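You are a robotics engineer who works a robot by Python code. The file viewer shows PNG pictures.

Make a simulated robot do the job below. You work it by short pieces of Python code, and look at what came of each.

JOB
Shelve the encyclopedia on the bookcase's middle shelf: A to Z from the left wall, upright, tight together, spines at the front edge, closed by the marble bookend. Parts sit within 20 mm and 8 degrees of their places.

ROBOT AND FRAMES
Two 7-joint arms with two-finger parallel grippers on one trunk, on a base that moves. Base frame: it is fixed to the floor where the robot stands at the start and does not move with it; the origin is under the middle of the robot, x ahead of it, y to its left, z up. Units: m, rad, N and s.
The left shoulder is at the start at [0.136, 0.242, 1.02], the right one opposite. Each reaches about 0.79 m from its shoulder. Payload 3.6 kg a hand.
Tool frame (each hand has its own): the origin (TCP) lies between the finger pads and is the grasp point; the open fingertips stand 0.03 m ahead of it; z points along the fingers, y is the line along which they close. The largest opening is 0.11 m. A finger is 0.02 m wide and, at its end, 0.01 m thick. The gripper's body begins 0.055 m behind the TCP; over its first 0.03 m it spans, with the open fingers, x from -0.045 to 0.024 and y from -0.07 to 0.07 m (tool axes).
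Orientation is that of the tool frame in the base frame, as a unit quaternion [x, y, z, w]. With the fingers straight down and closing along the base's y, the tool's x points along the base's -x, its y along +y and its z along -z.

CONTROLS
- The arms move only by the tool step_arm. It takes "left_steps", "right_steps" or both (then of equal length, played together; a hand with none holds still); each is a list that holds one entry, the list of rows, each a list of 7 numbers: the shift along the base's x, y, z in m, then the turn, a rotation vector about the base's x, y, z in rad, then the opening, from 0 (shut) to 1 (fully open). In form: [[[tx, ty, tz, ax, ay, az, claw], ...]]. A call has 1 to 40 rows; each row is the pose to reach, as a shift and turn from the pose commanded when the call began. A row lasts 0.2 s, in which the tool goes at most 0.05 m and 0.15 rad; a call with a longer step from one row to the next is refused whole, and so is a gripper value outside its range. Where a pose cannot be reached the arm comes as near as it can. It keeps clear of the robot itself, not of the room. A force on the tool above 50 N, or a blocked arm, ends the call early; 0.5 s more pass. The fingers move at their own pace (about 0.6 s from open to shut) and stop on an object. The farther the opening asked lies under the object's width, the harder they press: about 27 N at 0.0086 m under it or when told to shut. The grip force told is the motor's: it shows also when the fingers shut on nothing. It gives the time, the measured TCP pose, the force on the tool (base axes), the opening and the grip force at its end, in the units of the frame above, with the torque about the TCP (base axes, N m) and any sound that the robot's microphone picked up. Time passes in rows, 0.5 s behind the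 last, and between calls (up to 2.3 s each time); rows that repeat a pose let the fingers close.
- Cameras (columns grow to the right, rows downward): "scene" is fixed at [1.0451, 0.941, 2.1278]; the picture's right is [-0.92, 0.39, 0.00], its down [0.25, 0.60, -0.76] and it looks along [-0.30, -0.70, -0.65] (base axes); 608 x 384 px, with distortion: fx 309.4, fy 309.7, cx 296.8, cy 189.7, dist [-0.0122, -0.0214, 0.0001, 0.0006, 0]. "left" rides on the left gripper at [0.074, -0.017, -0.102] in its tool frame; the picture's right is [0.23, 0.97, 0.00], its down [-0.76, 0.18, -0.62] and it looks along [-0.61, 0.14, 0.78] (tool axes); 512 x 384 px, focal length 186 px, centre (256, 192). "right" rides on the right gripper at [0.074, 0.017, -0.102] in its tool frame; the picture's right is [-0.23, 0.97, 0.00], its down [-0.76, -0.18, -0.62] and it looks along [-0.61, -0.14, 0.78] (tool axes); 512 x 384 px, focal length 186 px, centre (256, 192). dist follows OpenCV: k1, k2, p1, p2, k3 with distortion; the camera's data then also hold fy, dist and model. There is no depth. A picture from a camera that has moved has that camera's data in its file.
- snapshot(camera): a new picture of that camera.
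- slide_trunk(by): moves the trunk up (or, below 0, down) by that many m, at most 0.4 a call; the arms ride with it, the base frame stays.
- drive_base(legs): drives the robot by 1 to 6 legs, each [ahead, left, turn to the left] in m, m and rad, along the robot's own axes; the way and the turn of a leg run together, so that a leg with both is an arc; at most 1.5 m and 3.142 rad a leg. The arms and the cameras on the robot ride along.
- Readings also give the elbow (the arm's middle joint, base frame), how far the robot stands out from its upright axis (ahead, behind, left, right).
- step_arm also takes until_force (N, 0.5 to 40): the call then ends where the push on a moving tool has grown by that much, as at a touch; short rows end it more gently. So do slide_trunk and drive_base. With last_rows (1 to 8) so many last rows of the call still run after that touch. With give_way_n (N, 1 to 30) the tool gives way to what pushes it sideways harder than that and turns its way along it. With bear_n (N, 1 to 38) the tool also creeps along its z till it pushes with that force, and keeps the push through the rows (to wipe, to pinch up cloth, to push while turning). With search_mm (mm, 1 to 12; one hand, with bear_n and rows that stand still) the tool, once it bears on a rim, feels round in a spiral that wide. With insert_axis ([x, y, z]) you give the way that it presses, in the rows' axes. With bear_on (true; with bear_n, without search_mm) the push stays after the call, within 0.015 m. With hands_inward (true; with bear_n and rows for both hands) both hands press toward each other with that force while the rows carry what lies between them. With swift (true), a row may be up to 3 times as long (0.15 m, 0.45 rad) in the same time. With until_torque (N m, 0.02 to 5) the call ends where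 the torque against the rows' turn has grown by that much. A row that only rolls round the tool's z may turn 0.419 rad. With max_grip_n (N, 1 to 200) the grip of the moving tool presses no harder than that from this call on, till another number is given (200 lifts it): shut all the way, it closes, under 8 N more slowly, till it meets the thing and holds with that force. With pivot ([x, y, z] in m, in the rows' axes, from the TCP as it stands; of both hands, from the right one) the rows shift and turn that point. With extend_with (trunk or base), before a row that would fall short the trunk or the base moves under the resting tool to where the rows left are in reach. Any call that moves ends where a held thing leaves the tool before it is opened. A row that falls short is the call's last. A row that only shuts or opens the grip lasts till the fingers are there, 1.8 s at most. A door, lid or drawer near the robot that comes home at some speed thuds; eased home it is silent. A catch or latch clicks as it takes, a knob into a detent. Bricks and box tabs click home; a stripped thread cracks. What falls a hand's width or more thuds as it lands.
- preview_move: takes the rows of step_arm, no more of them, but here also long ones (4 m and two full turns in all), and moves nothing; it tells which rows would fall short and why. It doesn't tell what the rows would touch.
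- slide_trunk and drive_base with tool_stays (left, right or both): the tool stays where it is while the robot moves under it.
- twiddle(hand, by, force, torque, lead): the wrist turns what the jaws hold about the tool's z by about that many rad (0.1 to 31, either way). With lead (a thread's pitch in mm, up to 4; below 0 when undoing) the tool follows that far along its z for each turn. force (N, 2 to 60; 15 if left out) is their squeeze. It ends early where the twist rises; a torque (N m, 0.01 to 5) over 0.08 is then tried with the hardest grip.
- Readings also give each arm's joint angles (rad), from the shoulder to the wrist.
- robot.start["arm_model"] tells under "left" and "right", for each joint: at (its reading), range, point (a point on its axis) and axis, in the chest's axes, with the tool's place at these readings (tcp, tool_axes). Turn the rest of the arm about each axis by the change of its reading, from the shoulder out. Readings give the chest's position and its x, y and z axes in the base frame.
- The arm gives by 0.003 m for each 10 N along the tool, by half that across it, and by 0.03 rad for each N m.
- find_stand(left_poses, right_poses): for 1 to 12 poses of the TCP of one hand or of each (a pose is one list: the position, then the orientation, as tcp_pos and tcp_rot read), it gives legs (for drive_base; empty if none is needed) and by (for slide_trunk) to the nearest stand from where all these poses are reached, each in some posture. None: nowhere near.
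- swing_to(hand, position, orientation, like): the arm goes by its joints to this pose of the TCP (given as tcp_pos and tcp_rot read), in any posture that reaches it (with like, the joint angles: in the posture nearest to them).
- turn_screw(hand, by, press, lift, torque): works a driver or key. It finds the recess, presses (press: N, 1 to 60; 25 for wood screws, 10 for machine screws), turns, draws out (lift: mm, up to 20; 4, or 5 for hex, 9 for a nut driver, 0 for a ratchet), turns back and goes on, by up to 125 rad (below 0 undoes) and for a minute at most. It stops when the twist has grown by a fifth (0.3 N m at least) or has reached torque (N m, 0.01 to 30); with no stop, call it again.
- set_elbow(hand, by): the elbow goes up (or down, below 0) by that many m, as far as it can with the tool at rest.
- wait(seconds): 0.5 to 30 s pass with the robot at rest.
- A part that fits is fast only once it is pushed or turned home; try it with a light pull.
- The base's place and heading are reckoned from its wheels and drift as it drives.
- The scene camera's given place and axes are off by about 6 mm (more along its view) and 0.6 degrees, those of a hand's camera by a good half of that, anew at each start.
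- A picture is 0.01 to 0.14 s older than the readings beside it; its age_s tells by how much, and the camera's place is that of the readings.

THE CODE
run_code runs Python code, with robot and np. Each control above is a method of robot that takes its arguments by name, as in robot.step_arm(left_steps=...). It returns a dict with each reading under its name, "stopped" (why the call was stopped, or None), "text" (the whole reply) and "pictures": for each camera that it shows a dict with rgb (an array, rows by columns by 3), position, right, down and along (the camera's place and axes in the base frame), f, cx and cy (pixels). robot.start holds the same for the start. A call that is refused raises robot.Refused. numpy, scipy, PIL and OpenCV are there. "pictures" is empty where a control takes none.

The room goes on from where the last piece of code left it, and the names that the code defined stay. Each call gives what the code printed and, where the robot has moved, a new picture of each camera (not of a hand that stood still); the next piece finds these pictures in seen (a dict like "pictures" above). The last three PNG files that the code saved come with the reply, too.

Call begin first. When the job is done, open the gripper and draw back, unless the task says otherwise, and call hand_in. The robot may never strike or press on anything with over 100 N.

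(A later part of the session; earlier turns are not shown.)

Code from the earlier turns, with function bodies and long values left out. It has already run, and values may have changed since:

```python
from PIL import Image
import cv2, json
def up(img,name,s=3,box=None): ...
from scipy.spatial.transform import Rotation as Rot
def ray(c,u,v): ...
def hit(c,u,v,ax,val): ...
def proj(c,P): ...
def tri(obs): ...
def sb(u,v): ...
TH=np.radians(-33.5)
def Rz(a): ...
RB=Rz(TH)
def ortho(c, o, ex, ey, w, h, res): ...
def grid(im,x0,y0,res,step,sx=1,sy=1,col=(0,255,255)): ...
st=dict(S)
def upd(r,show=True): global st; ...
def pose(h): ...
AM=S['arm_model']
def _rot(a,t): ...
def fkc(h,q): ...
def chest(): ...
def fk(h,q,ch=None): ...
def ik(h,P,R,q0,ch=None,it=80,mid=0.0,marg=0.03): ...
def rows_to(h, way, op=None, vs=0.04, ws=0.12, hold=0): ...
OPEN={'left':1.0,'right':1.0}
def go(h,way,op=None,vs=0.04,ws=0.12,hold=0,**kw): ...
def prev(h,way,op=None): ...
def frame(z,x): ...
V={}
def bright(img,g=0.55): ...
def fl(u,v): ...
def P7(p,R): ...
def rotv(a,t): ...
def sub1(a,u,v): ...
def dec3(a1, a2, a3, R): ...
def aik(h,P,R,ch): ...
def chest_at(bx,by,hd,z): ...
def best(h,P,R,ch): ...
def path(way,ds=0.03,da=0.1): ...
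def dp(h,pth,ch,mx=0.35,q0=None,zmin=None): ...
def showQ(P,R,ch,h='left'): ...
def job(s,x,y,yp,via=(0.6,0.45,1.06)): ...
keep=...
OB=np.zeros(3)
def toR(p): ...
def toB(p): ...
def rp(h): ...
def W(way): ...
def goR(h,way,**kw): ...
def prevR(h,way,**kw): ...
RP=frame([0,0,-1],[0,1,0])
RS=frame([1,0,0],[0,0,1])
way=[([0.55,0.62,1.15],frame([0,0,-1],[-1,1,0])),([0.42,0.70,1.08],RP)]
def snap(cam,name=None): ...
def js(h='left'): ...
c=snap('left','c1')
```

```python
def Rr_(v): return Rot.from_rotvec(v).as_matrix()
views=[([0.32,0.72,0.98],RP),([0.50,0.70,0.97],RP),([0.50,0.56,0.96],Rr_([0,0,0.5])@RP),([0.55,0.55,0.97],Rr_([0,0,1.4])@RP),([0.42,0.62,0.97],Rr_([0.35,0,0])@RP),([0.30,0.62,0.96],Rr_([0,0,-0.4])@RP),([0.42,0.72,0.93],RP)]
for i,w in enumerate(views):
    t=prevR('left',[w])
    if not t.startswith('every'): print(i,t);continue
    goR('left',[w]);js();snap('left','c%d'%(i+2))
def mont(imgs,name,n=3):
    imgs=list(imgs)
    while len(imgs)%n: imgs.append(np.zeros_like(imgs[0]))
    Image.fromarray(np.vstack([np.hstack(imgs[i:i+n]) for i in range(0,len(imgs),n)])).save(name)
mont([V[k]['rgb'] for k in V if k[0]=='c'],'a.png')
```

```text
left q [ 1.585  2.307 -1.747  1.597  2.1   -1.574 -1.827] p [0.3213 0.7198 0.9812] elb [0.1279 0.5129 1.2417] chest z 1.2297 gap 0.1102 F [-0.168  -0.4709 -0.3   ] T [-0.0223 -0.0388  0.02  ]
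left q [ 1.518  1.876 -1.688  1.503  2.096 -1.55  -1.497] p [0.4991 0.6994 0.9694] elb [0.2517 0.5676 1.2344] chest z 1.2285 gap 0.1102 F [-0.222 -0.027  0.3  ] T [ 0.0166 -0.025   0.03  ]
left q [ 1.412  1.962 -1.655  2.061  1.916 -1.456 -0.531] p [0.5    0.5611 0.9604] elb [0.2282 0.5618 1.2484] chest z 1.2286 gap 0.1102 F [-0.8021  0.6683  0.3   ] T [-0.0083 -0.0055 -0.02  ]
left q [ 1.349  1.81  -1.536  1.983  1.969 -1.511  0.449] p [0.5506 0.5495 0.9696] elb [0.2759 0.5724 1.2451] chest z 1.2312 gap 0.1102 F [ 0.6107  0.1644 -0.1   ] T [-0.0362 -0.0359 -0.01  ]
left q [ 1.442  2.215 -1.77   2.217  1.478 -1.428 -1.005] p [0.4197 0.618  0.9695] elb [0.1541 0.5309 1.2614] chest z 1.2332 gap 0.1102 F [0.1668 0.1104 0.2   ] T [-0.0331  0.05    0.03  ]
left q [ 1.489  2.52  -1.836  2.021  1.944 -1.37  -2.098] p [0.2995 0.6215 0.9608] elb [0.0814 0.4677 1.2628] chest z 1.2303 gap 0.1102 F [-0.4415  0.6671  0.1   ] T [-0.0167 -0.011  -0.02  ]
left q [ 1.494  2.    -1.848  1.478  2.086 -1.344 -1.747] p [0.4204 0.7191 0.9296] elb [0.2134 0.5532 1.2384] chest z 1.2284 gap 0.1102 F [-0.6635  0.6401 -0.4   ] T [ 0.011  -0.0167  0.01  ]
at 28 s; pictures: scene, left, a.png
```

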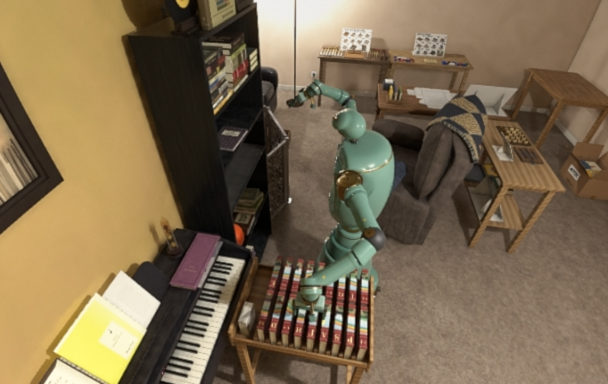

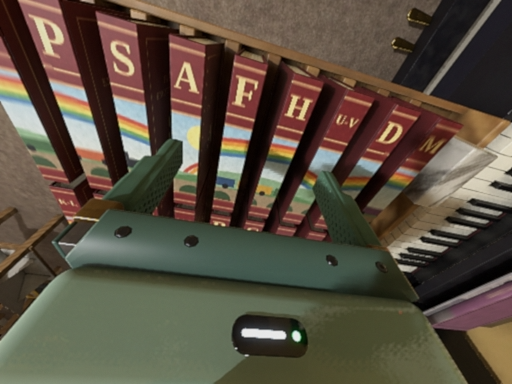

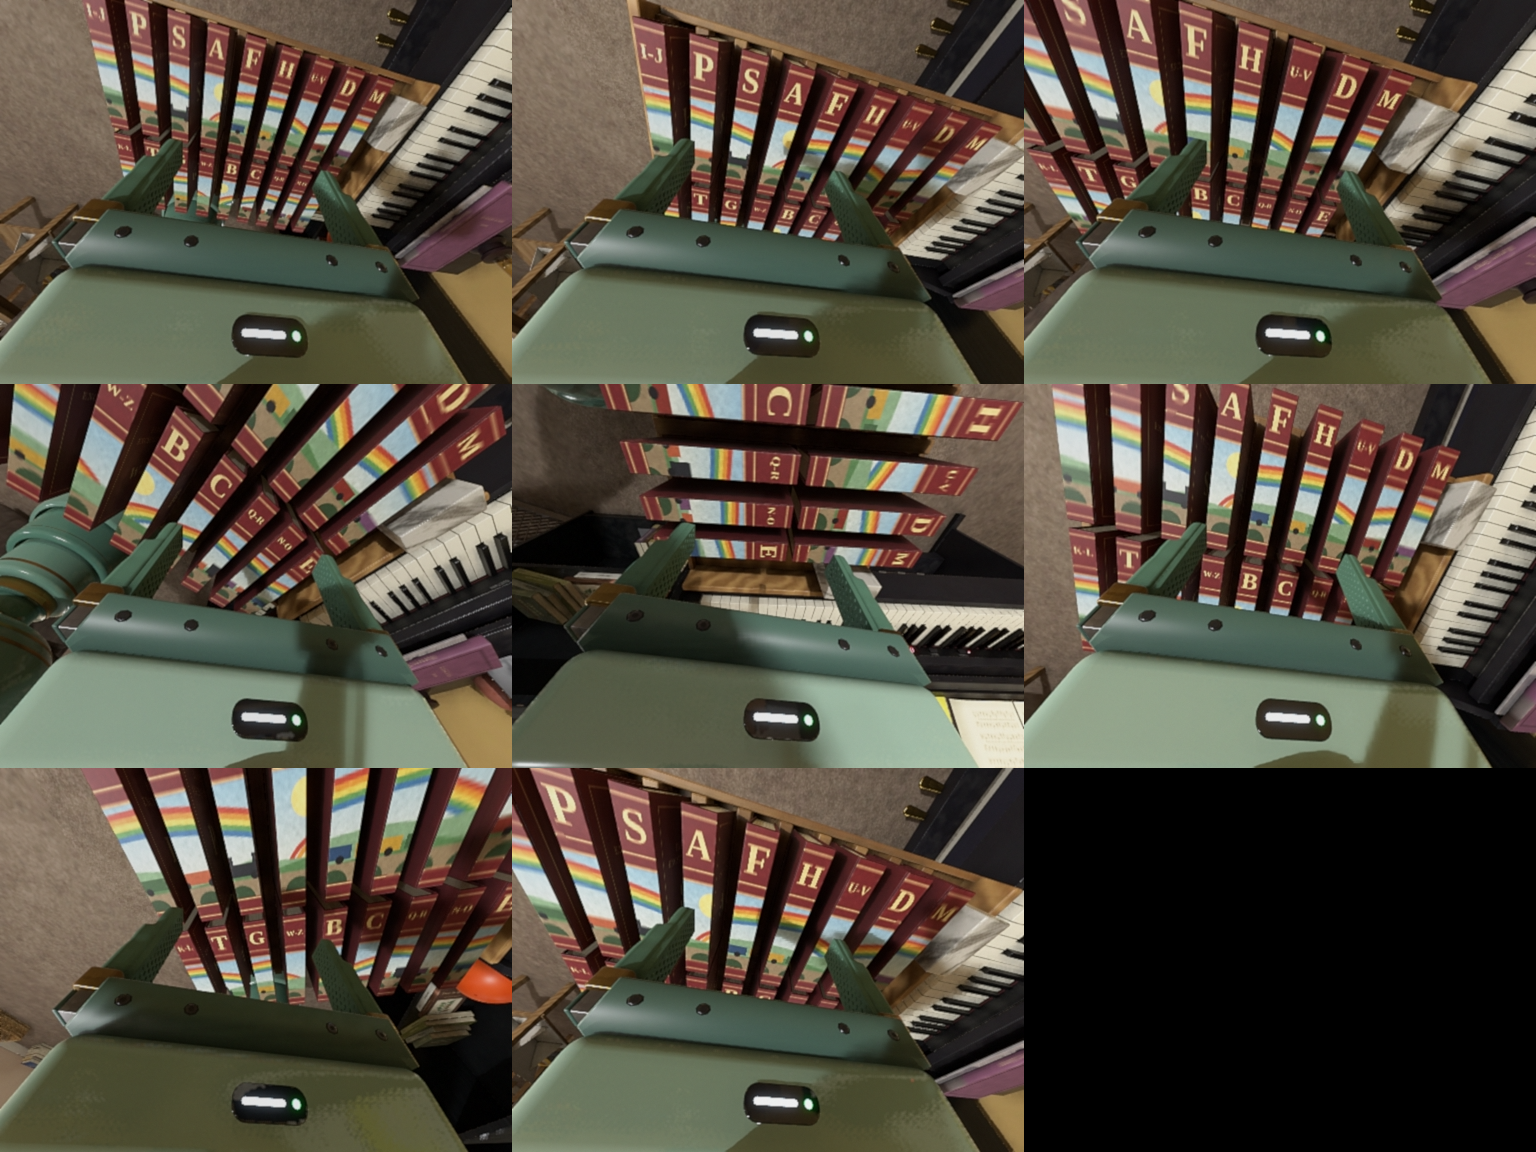

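```python
MASK={}
m=np.ones((384,512),np.uint8)
cv2.fillPoly(m,[np.array([(0,335),(48,250),(70,205),(100,193),(138,152),(168,135),(187,137),(187,165),(162,208),(330,236),(309,188),(318,166),(334,168),(360,195),(392,247),(423,296),(475,384),(0,384)])],0);MASK['left']=m
m=np.ones((384,512),np.uint8)
cv2.fillPoly(m,[np.array([(0,365),(48,300),(92,240),(140,190),(178,160),(195,180),(172,230),(350,202),(322,160),(322,128),(340,127),(372,145),(448,208),(466,258),(512,305),(512,384),(0,384)])],0);MASK['right']=m
def orthoZ(c,z,x0,x1,y0,y1,res=0.001,mask=None):
    # columns: +X', rows: -Y'
    im=ortho(c,[x0,y1,z],[1,0,0],[0,-1,0],x1-x0+1e-9,y1-y0+1e-9,res)
    if mask is None: return im
    c2=dict(c);c2['rgb']=mask
    return im,ortho(c2,[x0,y1,z],[1,0,0],[0,-1,0],x1-x0+1e-9,y1-y0+1e-9,res)
CAL={'left':np.zeros(6),'right':np.zeros(6)}
def cal(c,x):
    p,R=c['tool'];d=dict(c);Q=R@Rr_(x[3:])@R.T
    d['position']=c['position']+R@x[:3]
    for k in('right','down','along'): d[k]=Q@c[k]
    return d
keys=['c%d'%i for i in range(1,9)]
X0,X1,Y0,Y1=0.12,0.76,0.38,0.84
def matches(x,z):
    O={k:orthoZ(cal(V[k],x),z,X0,X1,Y0,Y1,mask=MASK['left']) for k in keys}
    M=[];hw=12;sr=9
    for a in keys:
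      for b in keys:
        if a>=b: continue
        A,ma=O[a];B,mb=O[b]
        for i in range(9):
          for y in np.arange(0.43,0.80,0.02):
            u=int((XS[i]-X0)*1000);v=int((Y1-y)*1000)
            if not(ma[v-hw-sr:v+hw+sr+1,u-hw-sr:u+hw+sr+1].all() and mb[v-hw-sr:v+hw+sr+1,u-hw-sr:u+hw+sr+1].all()):continue
            T=A[v-hw:v+hw+1,u-hw-4:u+hw+5];I=B[v-hw-sr:v+hw+sr+1,u-hw-sr-4:u+hw+sr+5]
            s=cv2.matchTemplate(I,T,cv2.TM_CCOEFF_NORMED);j,k=np.unravel_index(s.argmax(),s.shape)
            if s[j,k]<0.9 or j in(0,2*sr) or k in(0,2*sr):continue
            cu=s[j,k-1]+s[j,k+1]-2*s[j,k];cv_=s[j-1,k]+s[j+1,k]-2*s[j,k]
            if cu>-0.008 or cv_>-0.008:continue
            du=k-sr+0.5*(s[j,k-1]-s[j,k+1])/cu;dv=j-sr+0.5*(s[j-1,k]-s[j+1,k])/cv_
            Pa=[X0+u/1000,Y1-v/1000,z];Pb=[X0+(u+du)/1000,Y1-(v+dv)/1000,z]
            M.append((a,b,proj(cal(V[a],x),Pa)[0],proj(cal(V[b],x),Pb)[0]))
    return M,O
XS=0.188+0.054*np.arange(9)
M,O=matches(np.zeros(6),0.83);print(len(M))
mont([O[k][0] for k in keys[:4]],'a.png',2)
```

```text
689
at 28 s; pictures: a.png
```

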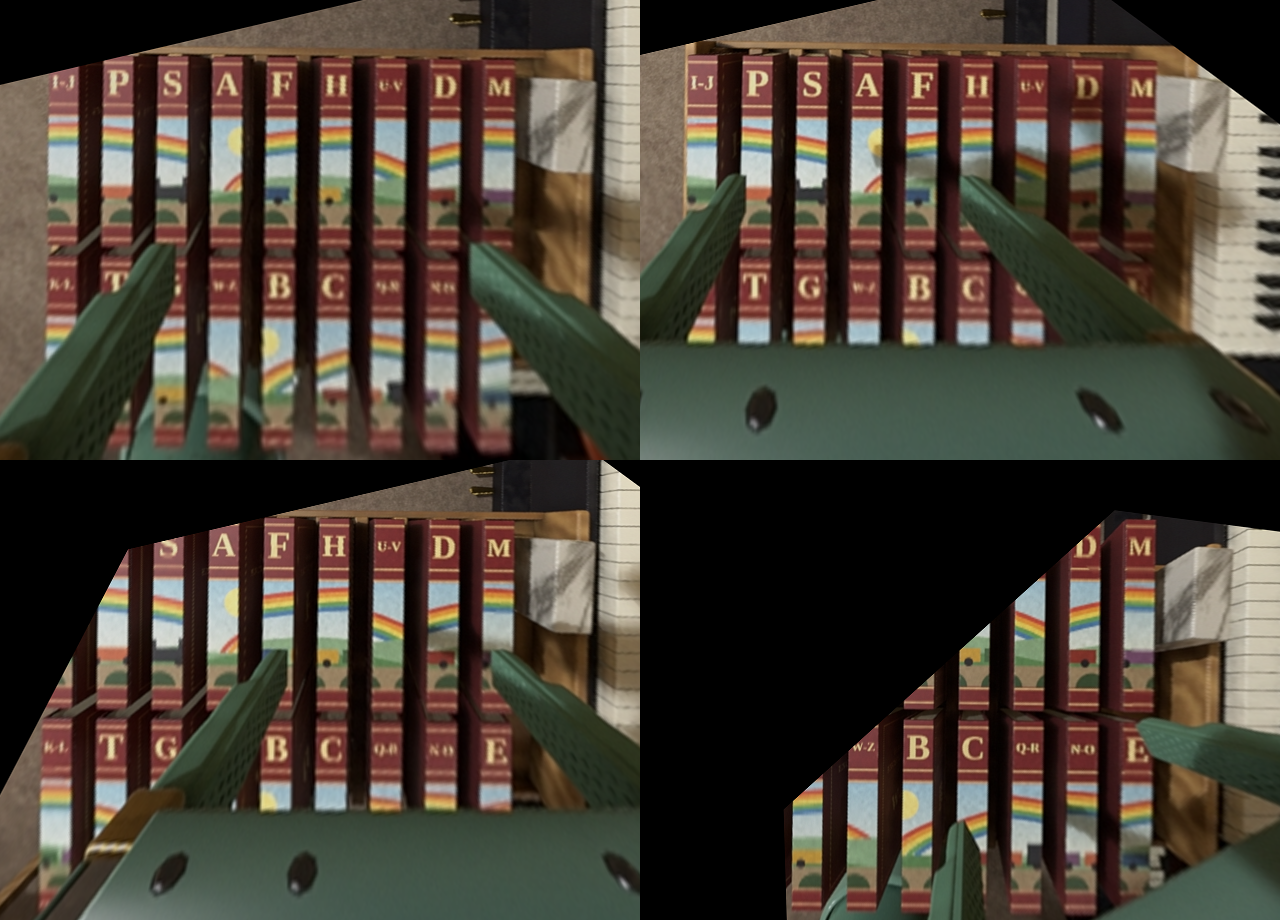

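```python
from scipy.optimize import least_squares
def hits(c,uv,ax,val):
    uv=np.atleast_2d(uv);d=c['along']+((uv[:,0]-c['cx'])/c['f'])[:,None]*c['right']+((uv[:,1]-c['cy'])/c['f'])[:,None]*c['down']
    return c['position']+d*((val-c['position'][ax])/d[:,ax])[:,None]
def solve(M,x0):
    G={}
    for a,b,pa,pb in M: G.setdefault((a,b),[]).append(np.r_[pa,pb])
    G={k:np.array(v) for k,v in G.items()}
    def f(x):
        C={k:cal(V[k],x[:6]) for k in keys}
        r=[(hits(C[a],g[:,:2],2,x[6])-hits(C[b],g[:,2:],2,x[6]))[:,:2].ravel()*1000 for (a,b),g in G.items()]
        return np.r_[np.concatenate(r),x[:3]/0.003*2,x[3:6]/0.006*2]
    s=least_squares(f,x0,loss='soft_l1',f_scale=0.7);return s.x,np.sqrt(np.mean(s.fun**2)),np.sqrt(np.mean(f(x0)**2))
x=np.r_[np.zeros(6),0.83]
XS=0.183+0.054*np.arange(9)
for it in range(3):
    M,O=matches(x[:6],x[6]);x,e,e0=solve(M,x);print(len(M),x*1000,e,e0)
CAL['left']=x[:6];ZS=x[6]
O={k:orthoZ(cal(V[k],x[:6]),ZS,X0,X1,Y0,Y1,res=0.0005,mask=MASK['left']) for k in keys}
num=0;den=0
for k in keys:
    im,m=O[k];c=V[k]
    U,Vv=np.meshgrid(X0+np.arange(im.shape[1])*0.0005,Y1-np.arange(im.shape[0])*0.0005)
    d2=(U-c['position'][0])**2+(Vv-c['position'][1])**2+(ZS-c['position'][2])**2
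    w=cv2.erode(m,np.ones((5,5),np.uint8))/d2**2;num=num+im*w[...,None];den=den+w
REF=(num/(den[...,None]+1e-9)).astype(np.uint8)
Image.fromarray(grid(REF,X0,Y1,0.0005,0.1,1,-1)).save('a.png')
```

```text
700 [  5.8205   3.1763  -0.3781   3.5915 -10.2249   3.7679 834.0528] 1.12918833150453 2.1205403909052474
677 [  5.7133   3.215   -0.167    3.3723 -10.1215   3.943  833.8832] 1.1475330735501417 1.1529553542878666
681 [  5.7389   3.206   -0.2156   3.4105 -10.178    3.9091 833.9056] 1.1494496581665188 1.1478452122936071
at 28 s; pictures: a.png
```

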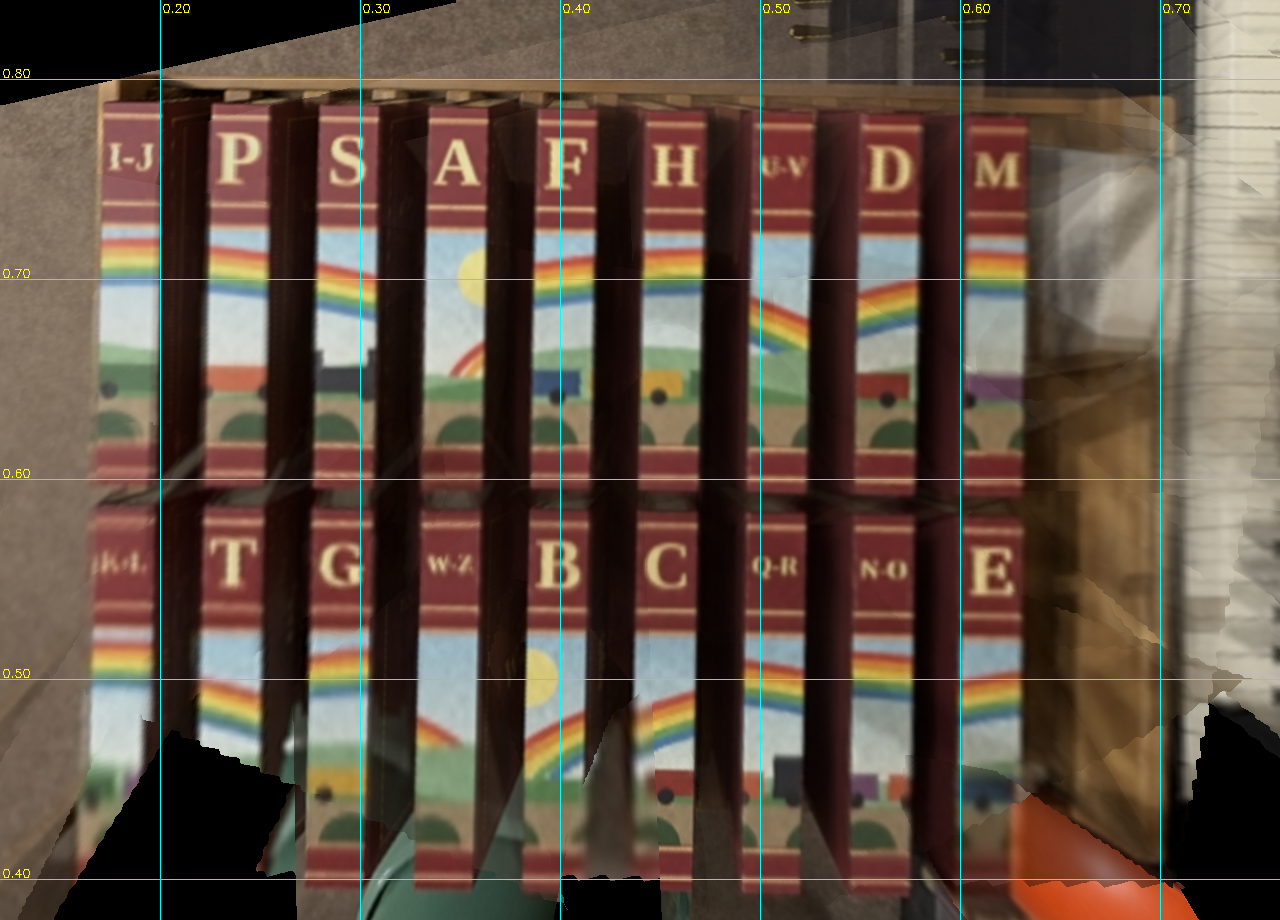

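```python
def overlay(c,segs,name,s=3,box=None,g=1.0,cols=None,flip=False):
    img=bright(c['rgb'],g) if g!=1 else c['rgb']
    im=cv2.resize(img,None,fx=s,fy=s,interpolation=cv2.INTER_CUBIC)
    for i,sg in enumerate(segs):
        sg=np.array(sg,float)
        sg=np.vstack([np.linspace(a,b,8) for a,b in zip(sg[:-1],sg[1:])])
        if (((sg-c['position'])@c['along'])<0.01).any(): continue
        q=(proj(c,sg)+0.5)*s-0.5
        cv2.polylines(im,[np.round(q*16).astype(np.int32)],False,cols[i] if cols else (0,255,255),1,cv2.LINE_AA,4)
    if box: im=im[int(box[1]*s):int(box[3]*s),int(box[0]*s):int(box[2]*s)]
    if flip: im=im[::-1,::-1]
    if name: Image.fromarray(im).save(name)
    return im
c=V['c8'];p,R=c['tool']
fs=[[p+R@[a,sy*0.0551,b] for a,b in((-.01,-.04),(-.01,.03),(.01,.03),(.01,-.04))] for sy in(1,-1)]
a=overlay(c,fs,None,5,(90,120,400,260));b=overlay(cal(c,CAL['left']),fs,None,5,(90,120,400,260))
Image.fromarray(np.vstack([a,b])).save('a.png')
# spine centres from the sky part
g=REF.astype(float).sum(2)
cen=[]
for row,ys in((1,(0.72,0.70,0.675,0.655,0.63)),(0,(0.52,0.505,0.49))):
    for y in ys:
        v=int((Y1-y)/0.0005);pr=g[v-3:v+4].mean(0)
        for i in range(9):
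            u=int((XS[i]-X0)/0.0005);seg=pr[u-50:u+50];d=np.gradient(seg)
            l=d[:40].argmax();r_=60+d[60:].argmin()
            cen.append((row,i,y,X0+(u-50+(l+r_)/2)*0.0005,(r_-l)*0.0005))
cen=np.array(cen);ok=np.abs(cen[:,4]-0.03)<0.002
A=np.c_[np.ones(ok.sum()),cen[ok,1],cen[ok,2]-0.6];co=np.linalg.lstsq(A,cen[ok,3],rcond=None)[0];print(co,np.std(A@co-cen[ok,3]),cen[ok,4].mean(),ok.sum())
```

```text
[0.183  0.0542 0.0181] 0.0004030866947915246 0.02999285714285714 70
at 28 s; pictures: a.png
```

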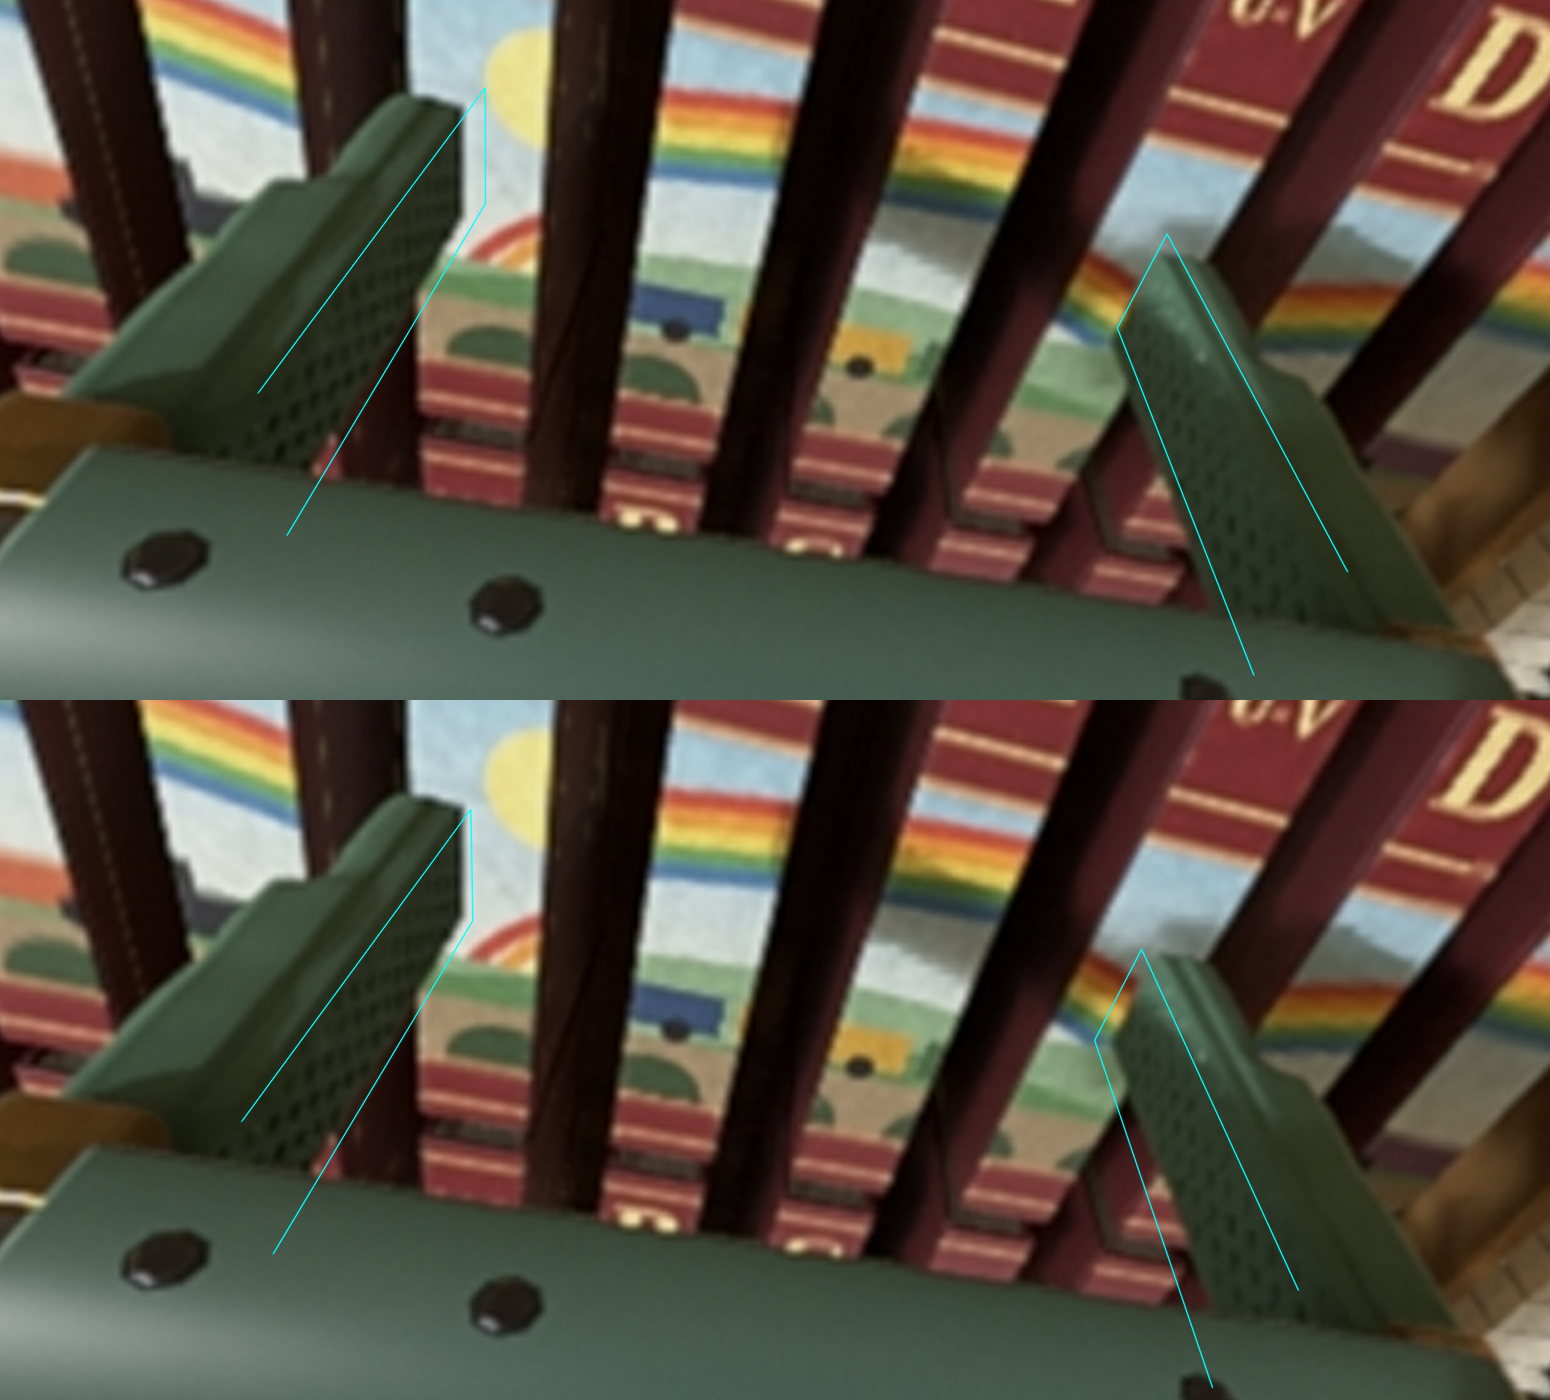

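```python
def chestR(): c,C=chest();return toR(c),RB.T@C
print(chestR())
def slerp(A,B,t): return Rr_(Rot.from_matrix(B@A.T).as_rotvec()*t)@A
def arc(p0,R0,p1,R1,Sh,bulge=0.0,n=14,mode=0):
    # wrist goes round the shoulder's upright axis
    w0=np.array(p0)-0.19*R0[:,2]-Sh;w1=np.array(p1)-0.19*R1[:,2]-Sh
    a0,a1=np.arctan2(w0[1],w0[0]),np.arctan2(w1[1],w1[0]);r0,r1=np.hypot(*w0[:2]),np.hypot(*w1[:2])
    out=[]
    for t in np.linspace(0,1,n+1):
        a=a0+(a1-a0)*t;r=r0+(r1-r0)*t+bulge*np.sin(np.pi*t)
        R=slerp(R0,R1,t);z=p0[2]+(p1[2]-p0[2])*t
        p=np.array([Sh[0]+r*np.cos(a),Sh[1]+r*np.sin(a),0])+0.19*R[:,2];p[2]=z
        out.append((p,R))
    return out
def bookpts(p,R,d=0.135): return np.array([p+R@[a,b,c_] for a in(-.095,.095) for b in(-.015,.015) for c_ in(-0.005,d)])
ORDER=['A','B','C','D','E','F','G','H','I-J','K-L','M','N-O','P','Q-R','S','T','U-V','W-Z']
ROWS=[['K-L','T','G','W-Z','B','C','Q-R','N-O','E'],['I-J','P','S','A','F','H','U-V','D','M']]
SLOT={n:(r_,i) for r_ in(0,1) for i,n in enumerate(ROWS[r_])}
def approx(n): r_,i=SLOT[n];return 0.181+0.0542*i+0.004*r_,0.49+0.2*r_
qfam=np.array([1.4,1.9,-1.7,1.7,2.0,-1.4,-1.5])
def dpf(pth,ch,mx=0.5):
    # elbow-up family only
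    global aik
    a0=aik
    def a1(h,P,R,ch):
        Q,E,mg=a0(h,P,R,ch);k=(Q[:,2]<-0.3)&(Q[:,5]<0) if len(Q) else np.zeros(0,bool);return Q[k],E[k],mg[k]
    aik=a1
    try: return dp('left',pth,ch,mx)
    finally: aik=a0
for stand in [(0.256,0.02,0,1.23),(0.256,0.02,0,1.29),(0.256,0.02,0.2,1.23)]:
    ch=chest_at(*stand);Sh=ch[0]+ch[1]@AM['left']['S'];o=[]
    for k,n in enumerate(ORDER[:13]):
        x_,y_=approx(n);yp=0.234-0.03*k
        a=arc([x_,y_,1.02],RP,[0.74,yp,1.06],RS,Sh,0.03)
        v1=dpf(path([([x_,y_,0.83],RP),([x_,y_,1.02],RP)]),ch)[0];v2=dpf(a,ch)[0];v3=dpf(path([([0.74,yp,1.05],RS),([0.875,yp,1.04],RS)]),ch)[0]
        bp=np.vstack([bookpts(*w) for w in a])
        o.append('%s %.2f %.2f %.2f x%.2f z%.2f'%(n,v1,v2,v3,bp[:,0].max(),bp[:,2].min()))
    print(stand,Sh,o)
```

```text
(array([0.2938, 0.0199, 1.2284]), array([[ 0.9937,  0.0049,  0.1119],
       [-0.0048,  1.    , -0.0009],
       [-0.1119,  0.0004,  0.9937]]))
(0.256, 0.02, 0, 1.23) [0.316  0.2615 1.2281] ['A 0.25 0.18 0.19 x0.93 z0.87', 'B 0.01 -0.01 0.21 x0.90 z0.87', 'C 0.09 0.07 0.24 x0.92 z0.87', 'D -1.00 0.26 0.28 x0.99 z0.87', 'E -1.00 0.31 0.32 x0.96 z0.87', 'F 0.38 0.36 0.38 x0.99 z0.87', 'G -1.00 -1.00 0.45 x0.95 z0.87', 'H 0.53 0.51 0.53 x1.02 z0.87', 'I-J 0.46 0.06 0.51 x1.04 z0.87', 'K-L 0.09 -1.00 0.41 x1.00 z0.87', 'M 0.72 0.37 0.31 x1.08 z0.87', 'N-O -1.00 0.27 0.20 x1.01 z0.87', 'P 0.34 0.09 0.07 x1.09 z0.87']
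(0.256, 0.02, 0, 1.29) [0.2933 0.2615 1.2893] ['A 0.36 0.38 0.42 x0.93 z0.87', 'B 0.08 0.06 0.43 x0.90 z0.87', 'C 0.18 0.15 0.46 x0.91 z0.87', 'D 0.74 0.47 0.49 x0.98 z0.87', 'E 0.64 0.52 0.54 x0.95 z0.87', 'F 0.24 0.48 0.59 x0.98 z0.87', 'G -1.00 -1.00 0.62 x0.94 z0.87', 'H 0.49 0.62 0.52 x1.01 z0.87', 'I-J 0.50 0.19 0.43 x1.03 z0.87', 'K-L 0.09 0.05 0.32 x0.99 z0.87', 'M 0.29 0.37 0.21 x1.07 z0.87', 'N-O -1.00 0.27 0.07 x1.00 z0.87', 'P 0.31 0.16 -1.00 x1.08 z0.87']
(0.256, 0.02, 0.2, 1.23) [0.2668 0.2686 1.2281] ['A 0.55 0.34 0.35 x0.92 z0.87', 'B 0.06 0.03 0.37 x0.90 z0.87', 'C -1.00 -1.00 0.40 x0.91 z0.87', 'D 0.78 0.42 0.44 x0.98 z0.87', 'E 0.68 0.47 0.49 x0.95 z0.87', 'F 0.70 0.53 0.51 x0.98 z0.87', 'G -1.00 -1.00 0.43 x0.93 z0.87', 'H 0.01 -1.00 0.33 x1.00 z0.87', 'I-J 0.20 0.18 0.24 x1.01 z0.87', 'K-L -1.00 -1.00 0.13 x0.98 z0.87', 'M 0.61 0.18 0.01 x1.06 z0.87', 'N-O 0.49 0.08 -1.00 x1.00 z0.87', 'P 0.29 -1.00 -1.00 x1.07 z0.87']
at 28 s; pictures: none, as the robot has not moved
```

```python
goR('left',[([0.50,0.68,0.98],RP)])
upd(robot.slide_trunk(by=0.06));js();print(chestR())
way=[([0.50,0.68,1.05],RP),([0.60,0.48,1.06],slerp(RP,RS,0.5)),([0.72,0.12,1.06],RS)]
ch=chestR();print(dpf(path([w for w in way]),ch)[0])
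bp=np.vstack([bookpts(*w) for w in path(way)]);print(bp.min(0),bp.max(0))
print(prevR('left',way))
```

```text
left q [ 0.778  1.887 -1.206  1.553  2.22  -1.325 -1.545] p [0.5019 0.6815 1.041 ] elb [0.2643 0.5654 1.348 ] chest z 1.2897 gap 0.1102 F [-0.3876  0.2232 -1.1   ] T [ 0.0001  0.0361 -0.01  ]
(array([0.2805, 0.0208, 1.2897]), array([[ 0.9974,  0.0049,  0.0718],
       [-0.0049,  1.    , -0.0002],
       [-0.0717, -0.0001,  0.9974]]))
-1
[0.485  0.105  0.8957] [0.855 0.775 1.156]
left hand would fall short: row 11, 12, 13, 14, 15, 16, 17, 18, 19 (row 11: joint 4 at its end (1 is at the shoulder); short by 0.01 m and 0.035 rad; another posture of the arm reaches the last pose; with extend_with the robot looks for a place from which the rows are in reach)
at 30 s; pictures: scene, right, left
```

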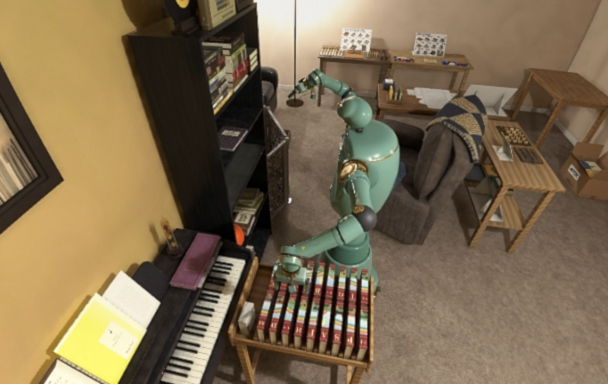

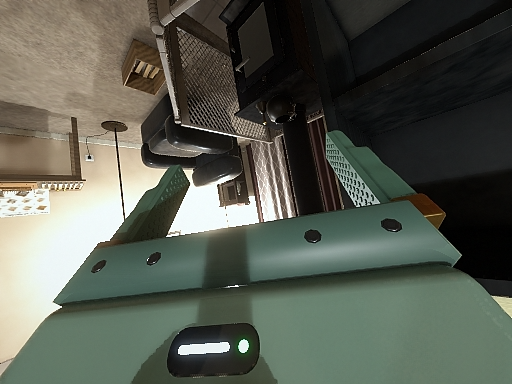

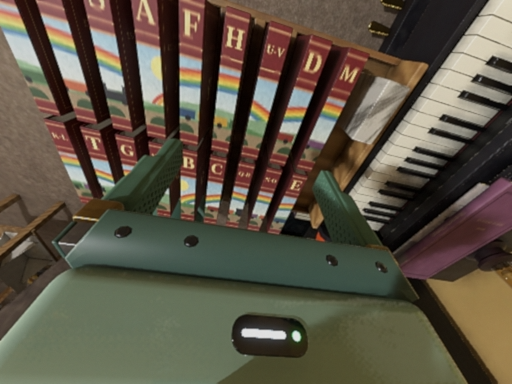

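```python
RD=frame([0,0,-1],[1,0,0])
for way in ([([0.50,0.68,1.04],RP),([0.68,0.42,1.04],Rz(-0.5)@RP),([0.70,0.12,1.02],RD),([0.71,0.10,1.02],RS)],
            [([0.50,0.68,1.04],RP),([0.68,0.42,1.04],Rz(-0.8)@RP),([0.70,0.25,1.03],slerp(RD,RS,0.25)),([0.71,0.10,1.02],RS)]):
    v,qs,es=dpf(path(way),ch);print(v)
    if v>0: print(qs[::4].round(2))
    bp=np.vstack([bookpts(*w) for w in path(way)]);print(bp.min(0),bp.max(0),len(rows_to('left',W(way))[0]))
    print(prevR('left',way))
```

```text
0.34495209101941765
[[ 1.28  1.86 -1.52  1.57  2.12 -1.51 -1.43]
 [ 0.67  1.77 -0.95  1.79  2.08 -1.43 -1.28]
 [ 0.96  1.47 -1.02  1.86  2.01 -1.76 -1.01]
 [ 1.31  1.2  -1.36  1.85  2.01 -1.83 -0.95]
 [ 1.22  0.94 -1.25  1.91  1.99 -1.99 -0.97]
 [ 1.26  0.64 -1.32  1.83  1.97 -2.04 -1.12]
 [ 1.11  0.48 -1.2   1.89  1.72 -2.17 -1.15]
 [ 1.    0.51 -1.26  2.1   1.19 -2.09 -1.1 ]
 [ 1.15  0.54 -1.66  2.16  0.71 -1.99 -0.83]
 [ 1.2   0.45 -1.96  2.07  0.34 -2.15 -0.51]]
[0.485 0.085 0.855] [0.8713 0.775  1.115 ] 32
every row is in reach
0.2191492576674587
[[ 1.28  1.86 -1.52  1.57  2.12 -1.51 -1.43]
 [ 0.67  1.77 -0.95  1.79  2.08 -1.43 -1.39]
 [ 0.96  1.47 -1.02  1.86  2.01 -1.76 -1.23]
 [ 1.69  1.23 -1.82  1.88  1.96 -1.61 -1.31]
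 [ 1.82  1.09 -2.02  2.06  1.69 -1.4  -1.36]
 [ 1.83  0.91 -2.09  2.15  1.4  -1.29 -1.37]
 [ 1.6   0.81 -2.02  2.28  0.87 -1.58 -0.88]
 [ 1.37  0.61 -2.03  2.22  0.51 -1.98 -0.55]
 [ 1.19  0.4  -2.06  1.96  0.22 -2.27 -0.36]]
[0.485  0.085  0.8629] [0.87   0.775  1.1159] 27
every row is in reach
at 30 s; pictures: scene
```

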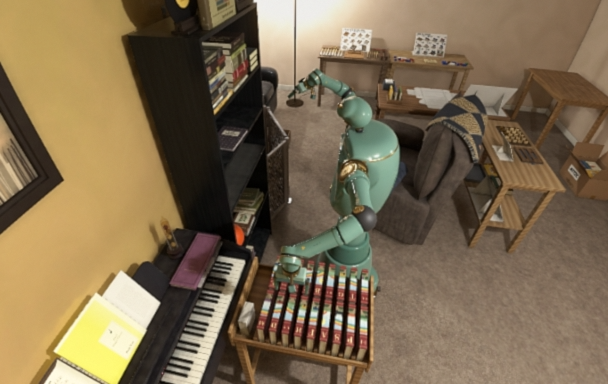

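```python
way=[([0.50,0.68,1.04],RP),([0.68,0.42,1.04],Rz(-0.5)@RP),([0.70,0.12,1.02],RD),([0.71,0.10,1.02],RS)]
goR('left',way);js();snap('left','s1')
for i,w in enumerate([([0.74,0.2,1.06],RS),([0.80,0.16,0.99],RS),([0.74,-0.04,1.06],RS)]):
    t=prevR('left',[w])
    if not t.startswith('every'): print(i,t);continue
    goR('left',[w]);js();snap('left','s%d'%(i+2))
ims=[cv2.resize(bright(V[k]['rgb'][:260]),None,fx=1.8,fy=1.8,interpolation=cv2.INTER_CUBIC) for k in V if k[0]=='s']
mont(ims,'a.png',2)
```

```text
left q [ 0.817  0.49  -1.646  1.963 -0.251 -1.902 -0.846] p [0.7089 0.0987 1.0201] elb [0.4949 0.381  1.0731] chest z 1.2889 gap 0.1102 F [-0.3864  0.5837 -0.6   ] T [ 0.025   0.0166 -0.01  ]
left q [ 0.965  0.831 -1.651  2.129 -0.236 -1.688 -0.829] p [0.7395 0.2019 1.0595] elb [0.481  0.4738 1.1428] chest z 1.2894 gap 0.1102 F [-0.2526 -0.8867 -0.1   ] T [-0.011   0.0167 -0.03  ]
left q [ 0.96   0.569 -1.691  1.689 -0.316 -1.567 -0.726] p [0.7996 0.1591 0.9901] elb [0.5181 0.4055 1.1117] chest z 1.29 gap 0.1102 F [-0.6647  0.2796  0.5   ] T [ 0.011  -0.0167  0.01  ]
left q [ 0.885  0.056 -1.553  1.639 -0.138 -1.913 -0.981] p [ 0.7405 -0.0395  1.0596] elb [0.5291 0.2493 1.0737] chest z 1.2893 gap 0.1102 F [-0.9983  0.0588  0.    ] T [ 0.0055 -0.0083  0.01  ]
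at 41 s; pictures: scene, left, a.png
```

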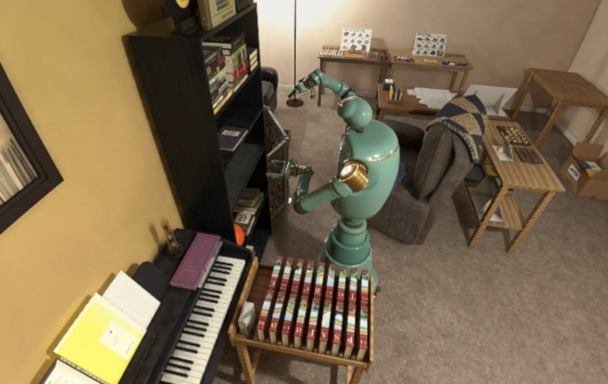

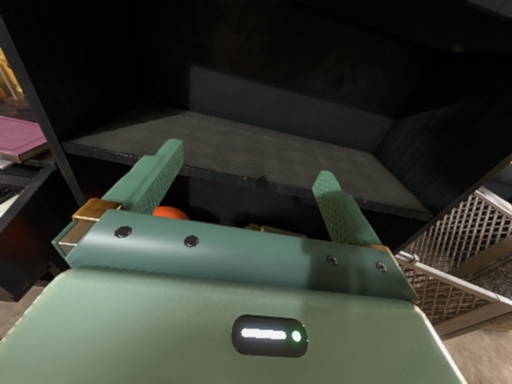

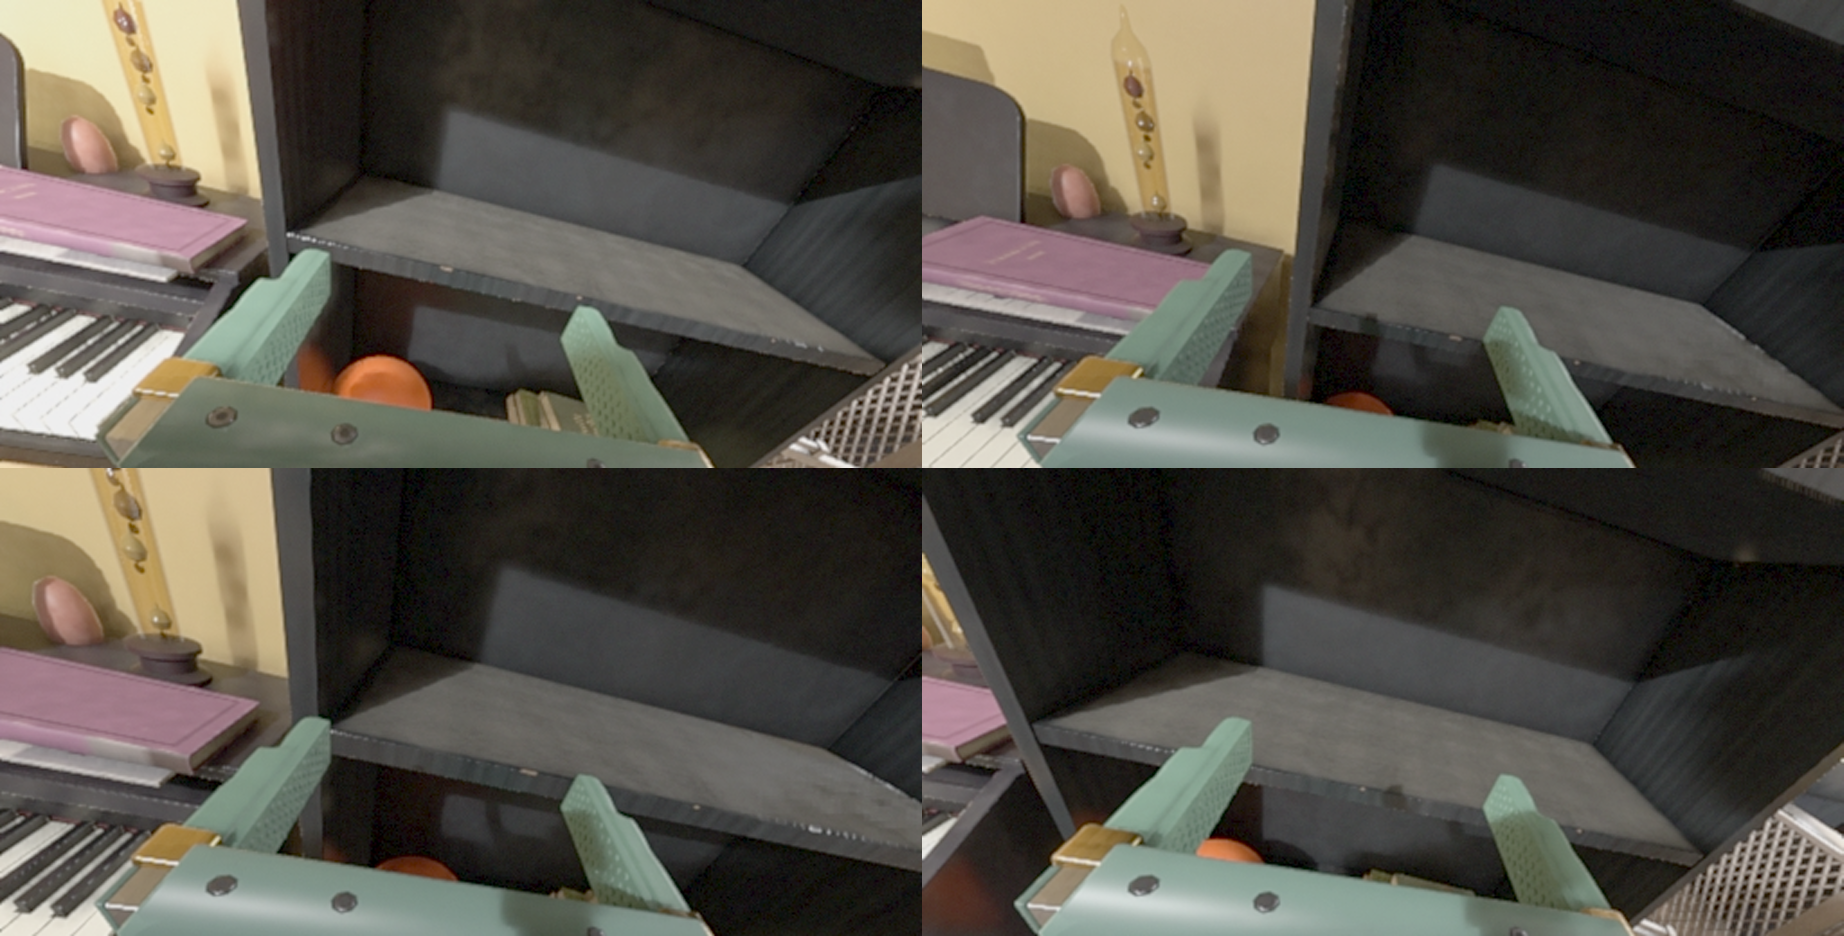

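```python
def CV(k): return cal(V[k],CAL['left'])
def mp(k,u,v):
    u=u%922;v=v%468
    return (CV(k),(u+0.5)/1.8-0.5,(v+0.5)/1.8-0.5)
pts=dict(FL=[('s1',288,233),('s2',1311,308),('s4',1032,724)],FR=[('s1',885,363),('s4',1702,853)],BL=[('s1',361,175),('s3',391,644),('s4',1184,649)],BR=[('s1',746,265),('s2',1702,304),('s3',829,751),('s4',1594,743)])
for n,o in pts.items(): print(n,*tri([mp(*a) for a in o]), [hit(*mp(*a),2,0.945)[:2] for a in o])
```

```text
FL [0.9088 0.2445 0.9544] [array([1. , 0.1]), array([-0.4, -0.5]), array([-0.7,  0.4])] [array([0.9283, 0.2546]), array([0.9215, 0.2451]), array([0.924 , 0.2583])]
FR [ 0.9126 -0.4434  0.9477] [array([-0.1, -0.2]), array([0.1, 0.2])] [array([ 0.9174, -0.4529]), array([ 0.9171, -0.4497])]
BL [1.1945 0.2471 0.9454] [array([ 0.1, -1. ]), array([-0.3,  0.2]), array([0.2, 0.9])] [array([1.1853, 0.2453]), array([1.1985, 0.247 ]), array([1.2023, 0.2511])]
BR [ 1.1785 -0.4462  0.9496] [array([-0.7,  0.1]), array([0.6, 0. ]), array([ 0.1, -0.8]), array([0.1, 0.6])] [array([ 1.1997, -0.4689]), array([ 1.1906, -0.4588]), array([ 1.188 , -0.4604]), array([ 1.1966, -0.4588])]
at 41 s; pictures: none, as the robot has not moved
```

```python
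def F(h='left'): return np.array(st[h+'_wrist_force'])@RB
def T(h='left'): return np.array(st[h+'_torque'])@RB
def rel(h,d,step=0.02,op=None,rot=None,hold=0,**kw):
    d=RB@np.array(d,float);rv=RB@np.array(rot,float) if rot is not None else np.zeros(3)
    n=max(1,int(np.ceil(max(np.linalg.norm(d)/step,np.linalg.norm(rv)/0.1)-1e-6)));o=OPEN[h] if op is None else op
    rows=[[float(x) for x in(*(d*i/n),*(rv*i/n),o)] for i in range(1,n+1)];rows+=[rows[-1]]*hold
    OPEN[h]=o
    return upd(robot.step_arm(**{h+'_steps':[rows]},**kw))
def touch(h,d,f=2.5,step=0.0007):
    r=rel(h,d,step,until_force=f);print('  touch at',rp(h)[0],'F',F(h).round(1),'T',T(h).round(2));return r
goR('left',[([0.80,-0.05,0.96],RS),([0.866,-0.05,0.939],RS)],op=0.0);js()
r=touch('left',[0.027,0,0]);print(r['text'])
```

```text
left q [ 0.939 -0.347 -1.768  0.417 -0.401 -1.232 -0.567] p [ 0.8661 -0.0503  0.9404] elb [0.5152 0.1271 1.101 ] chest z 1.2893 gap 0.0 F [-0.2796 -0.6647  0.1   ] T [0.0334 0.0221 0.01  ]
  touch at [ 0.8683 -0.0521  0.9402] F [ 0.  -0.6  0.6] T [ 0.01 -0.   -0.02]
time_s: 44.4
left_tcp_pos: [0.6953, -0.5227, 0.9402]
left_tcp_rot: [0.678, -0.203, 0.676, 0.205]
left_wrist_force: [-0.3, -0.5, 0.6]
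left_torque: [0.01, -0.01, -0.02]
left_finger_gap: 0.0
left_grip_force: 18.8
left_joint angles: [0.934, -0.38, -1.782, 0.344, -0.414, -1.196, -0.548]
left_elbow: [0.4897, -0.1828, 1.1025]
left hand out of reach, approached as far as the arm can: row 8 (row 8: the arm would meet the robot's body; short by 0.004 m and 0.0 rad)
right_tcp_pos: [0.3188, -0.7359, 1.3593]
right_tcp_rot: [0.509, 0.763, -0.221, 0.332]
right_wrist_force: [-0.9, -0.2, -0.3]
right_torque: [-0.02, -0.02, -0.02]
right_finger_gap: 0.1102
right_grip_force: 0.1
right_joint angles: [2.159, 1.379, -1.412, 2.08, -2.784, 2.283, -2.88]
right_elbow: [0.02, -0.6376, 1.3355]
left joints allow a turn about the tool's z of: [0.0, -0.698]
trunk travel left (down, up): [-0.403, 0.36]
robot x, y, heading: [0.2244, -0.1247, -0.588]
stands out: [0.644, 0.294, 0.311, 0.61]
chest position: [0.245, -0.1377, 1.2893]
chest axes: [[0.8291, -0.5546, -0.071], [0.556, 0.8312, 0.0003], [0.0588, -0.0397, 0.9975]]
at 44 s; pictures: scene, left
```

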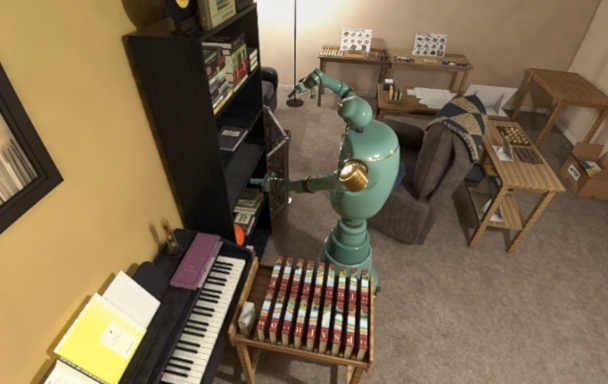

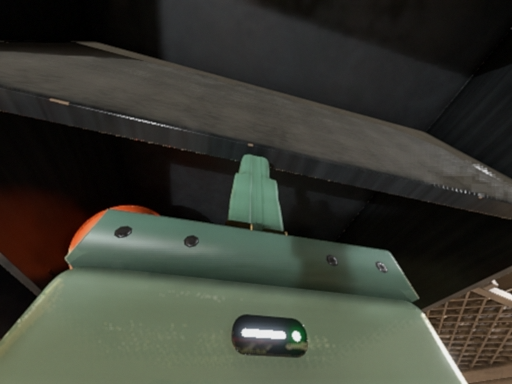

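```python
def short(r):
    for l in r['text'].split('\n'):
        if 'out of reach' in l or 'sound' in l.lower() or 'heard' in l.lower() or 'left the' in l: print('  !!',l)
_upd=upd
def upd(r,show=True):
    _upd(r);short(r);return r
goR('left',[([0.82,0.0,0.97],RS)])
upd(robot.slide_trunk(by=-0.1,tool_stays='left'));js()
goR('left',[([0.868,-0.05,0.939],RS)]);js()
r=touch('left',[0.024,0,0]);print(r['text'])
```

```text
left q [ 1.07   0.171 -1.55   1.63  -0.096 -1.772 -0.967] p [0.818  0.0018 0.9679] elb [0.5796 0.2865 1.0021] chest z 1.1911 gap 0.0 F [-0.4181 -0.6365  0.2   ] T [ 0.0332 -0.014   0.01  ]
left q [ 1.119 -0.063 -1.597  1.175 -0.155 -1.574 -0.899] p [ 0.8704 -0.0498  0.9396] elb [0.5829 0.212  1.0161] chest z 1.1911 gap 0.0 F [-0.3617 -0.3594  0.    ] T [-0.0222 -0.0027  0.    ]
STOPPED: stopped in row 19 (left hand): the force on the tool changed by as much as was asked; the commanded pose now lies on the row's line, as far along as the tool got
  touch at [ 0.8805 -0.0508  0.9396] F [-1.7  1.4 -2.1] T [0.01 0.03 0.  ]
time_s: 52.7
left_tcp_pos: [0.7062, -0.5284, 0.9396]
left_tcp_rot: [0.677, -0.205, 0.677, 0.202]
left_wrist_force: [-0.7, 2.1, -2.1]
left_torque: [0.02, 0.02, 0.0]
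left_finger_gap: 0.0
left_grip_force: 18.8
left_joint angles: [1.136, -0.079, -1.602, 1.121, -0.157, -1.525, -0.895]
left_elbow: [0.6032, -0.1481, 1.0193]
right_tcp_pos: [0.3186, -0.737, 1.26]
right_tcp_rot: [0.509, 0.763, -0.221, 0.332]
right_wrist_force: [1.2, 0.4, 0.8]
right_torque: [-0.02, -0.01, -0.01]
right_finger_gap: 0.1102
right_grip_force: 0.1
right_joint angles: [2.033, 1.422, -1.141, 2.152, -2.859, 2.417, -2.983]
right_elbow: [0.0331, -0.6513, 1.227]
left joints allow a turn about the tool's z of: [2.793, -4.189]
trunk travel left (down, up): [-0.304, 0.459]
robot x, y, heading: [0.2244, -0.1247, -0.588]
stands out: [0.656, 0.294, 0.299, 0.615]
chest position: [0.2678, -0.1514, 1.1911]
chest axes: [[0.8226, -0.5501, -0.1441], [0.5559, 0.8312, 0.0002], [0.1197, -0.0803, 0.9896]]
stopped in row 19 (left hand): the force on the tool changed by as much as was asked; the commanded pose now lies on the row's line, as far along as the tool got
at 53 s; pictures: scene, right, left
```

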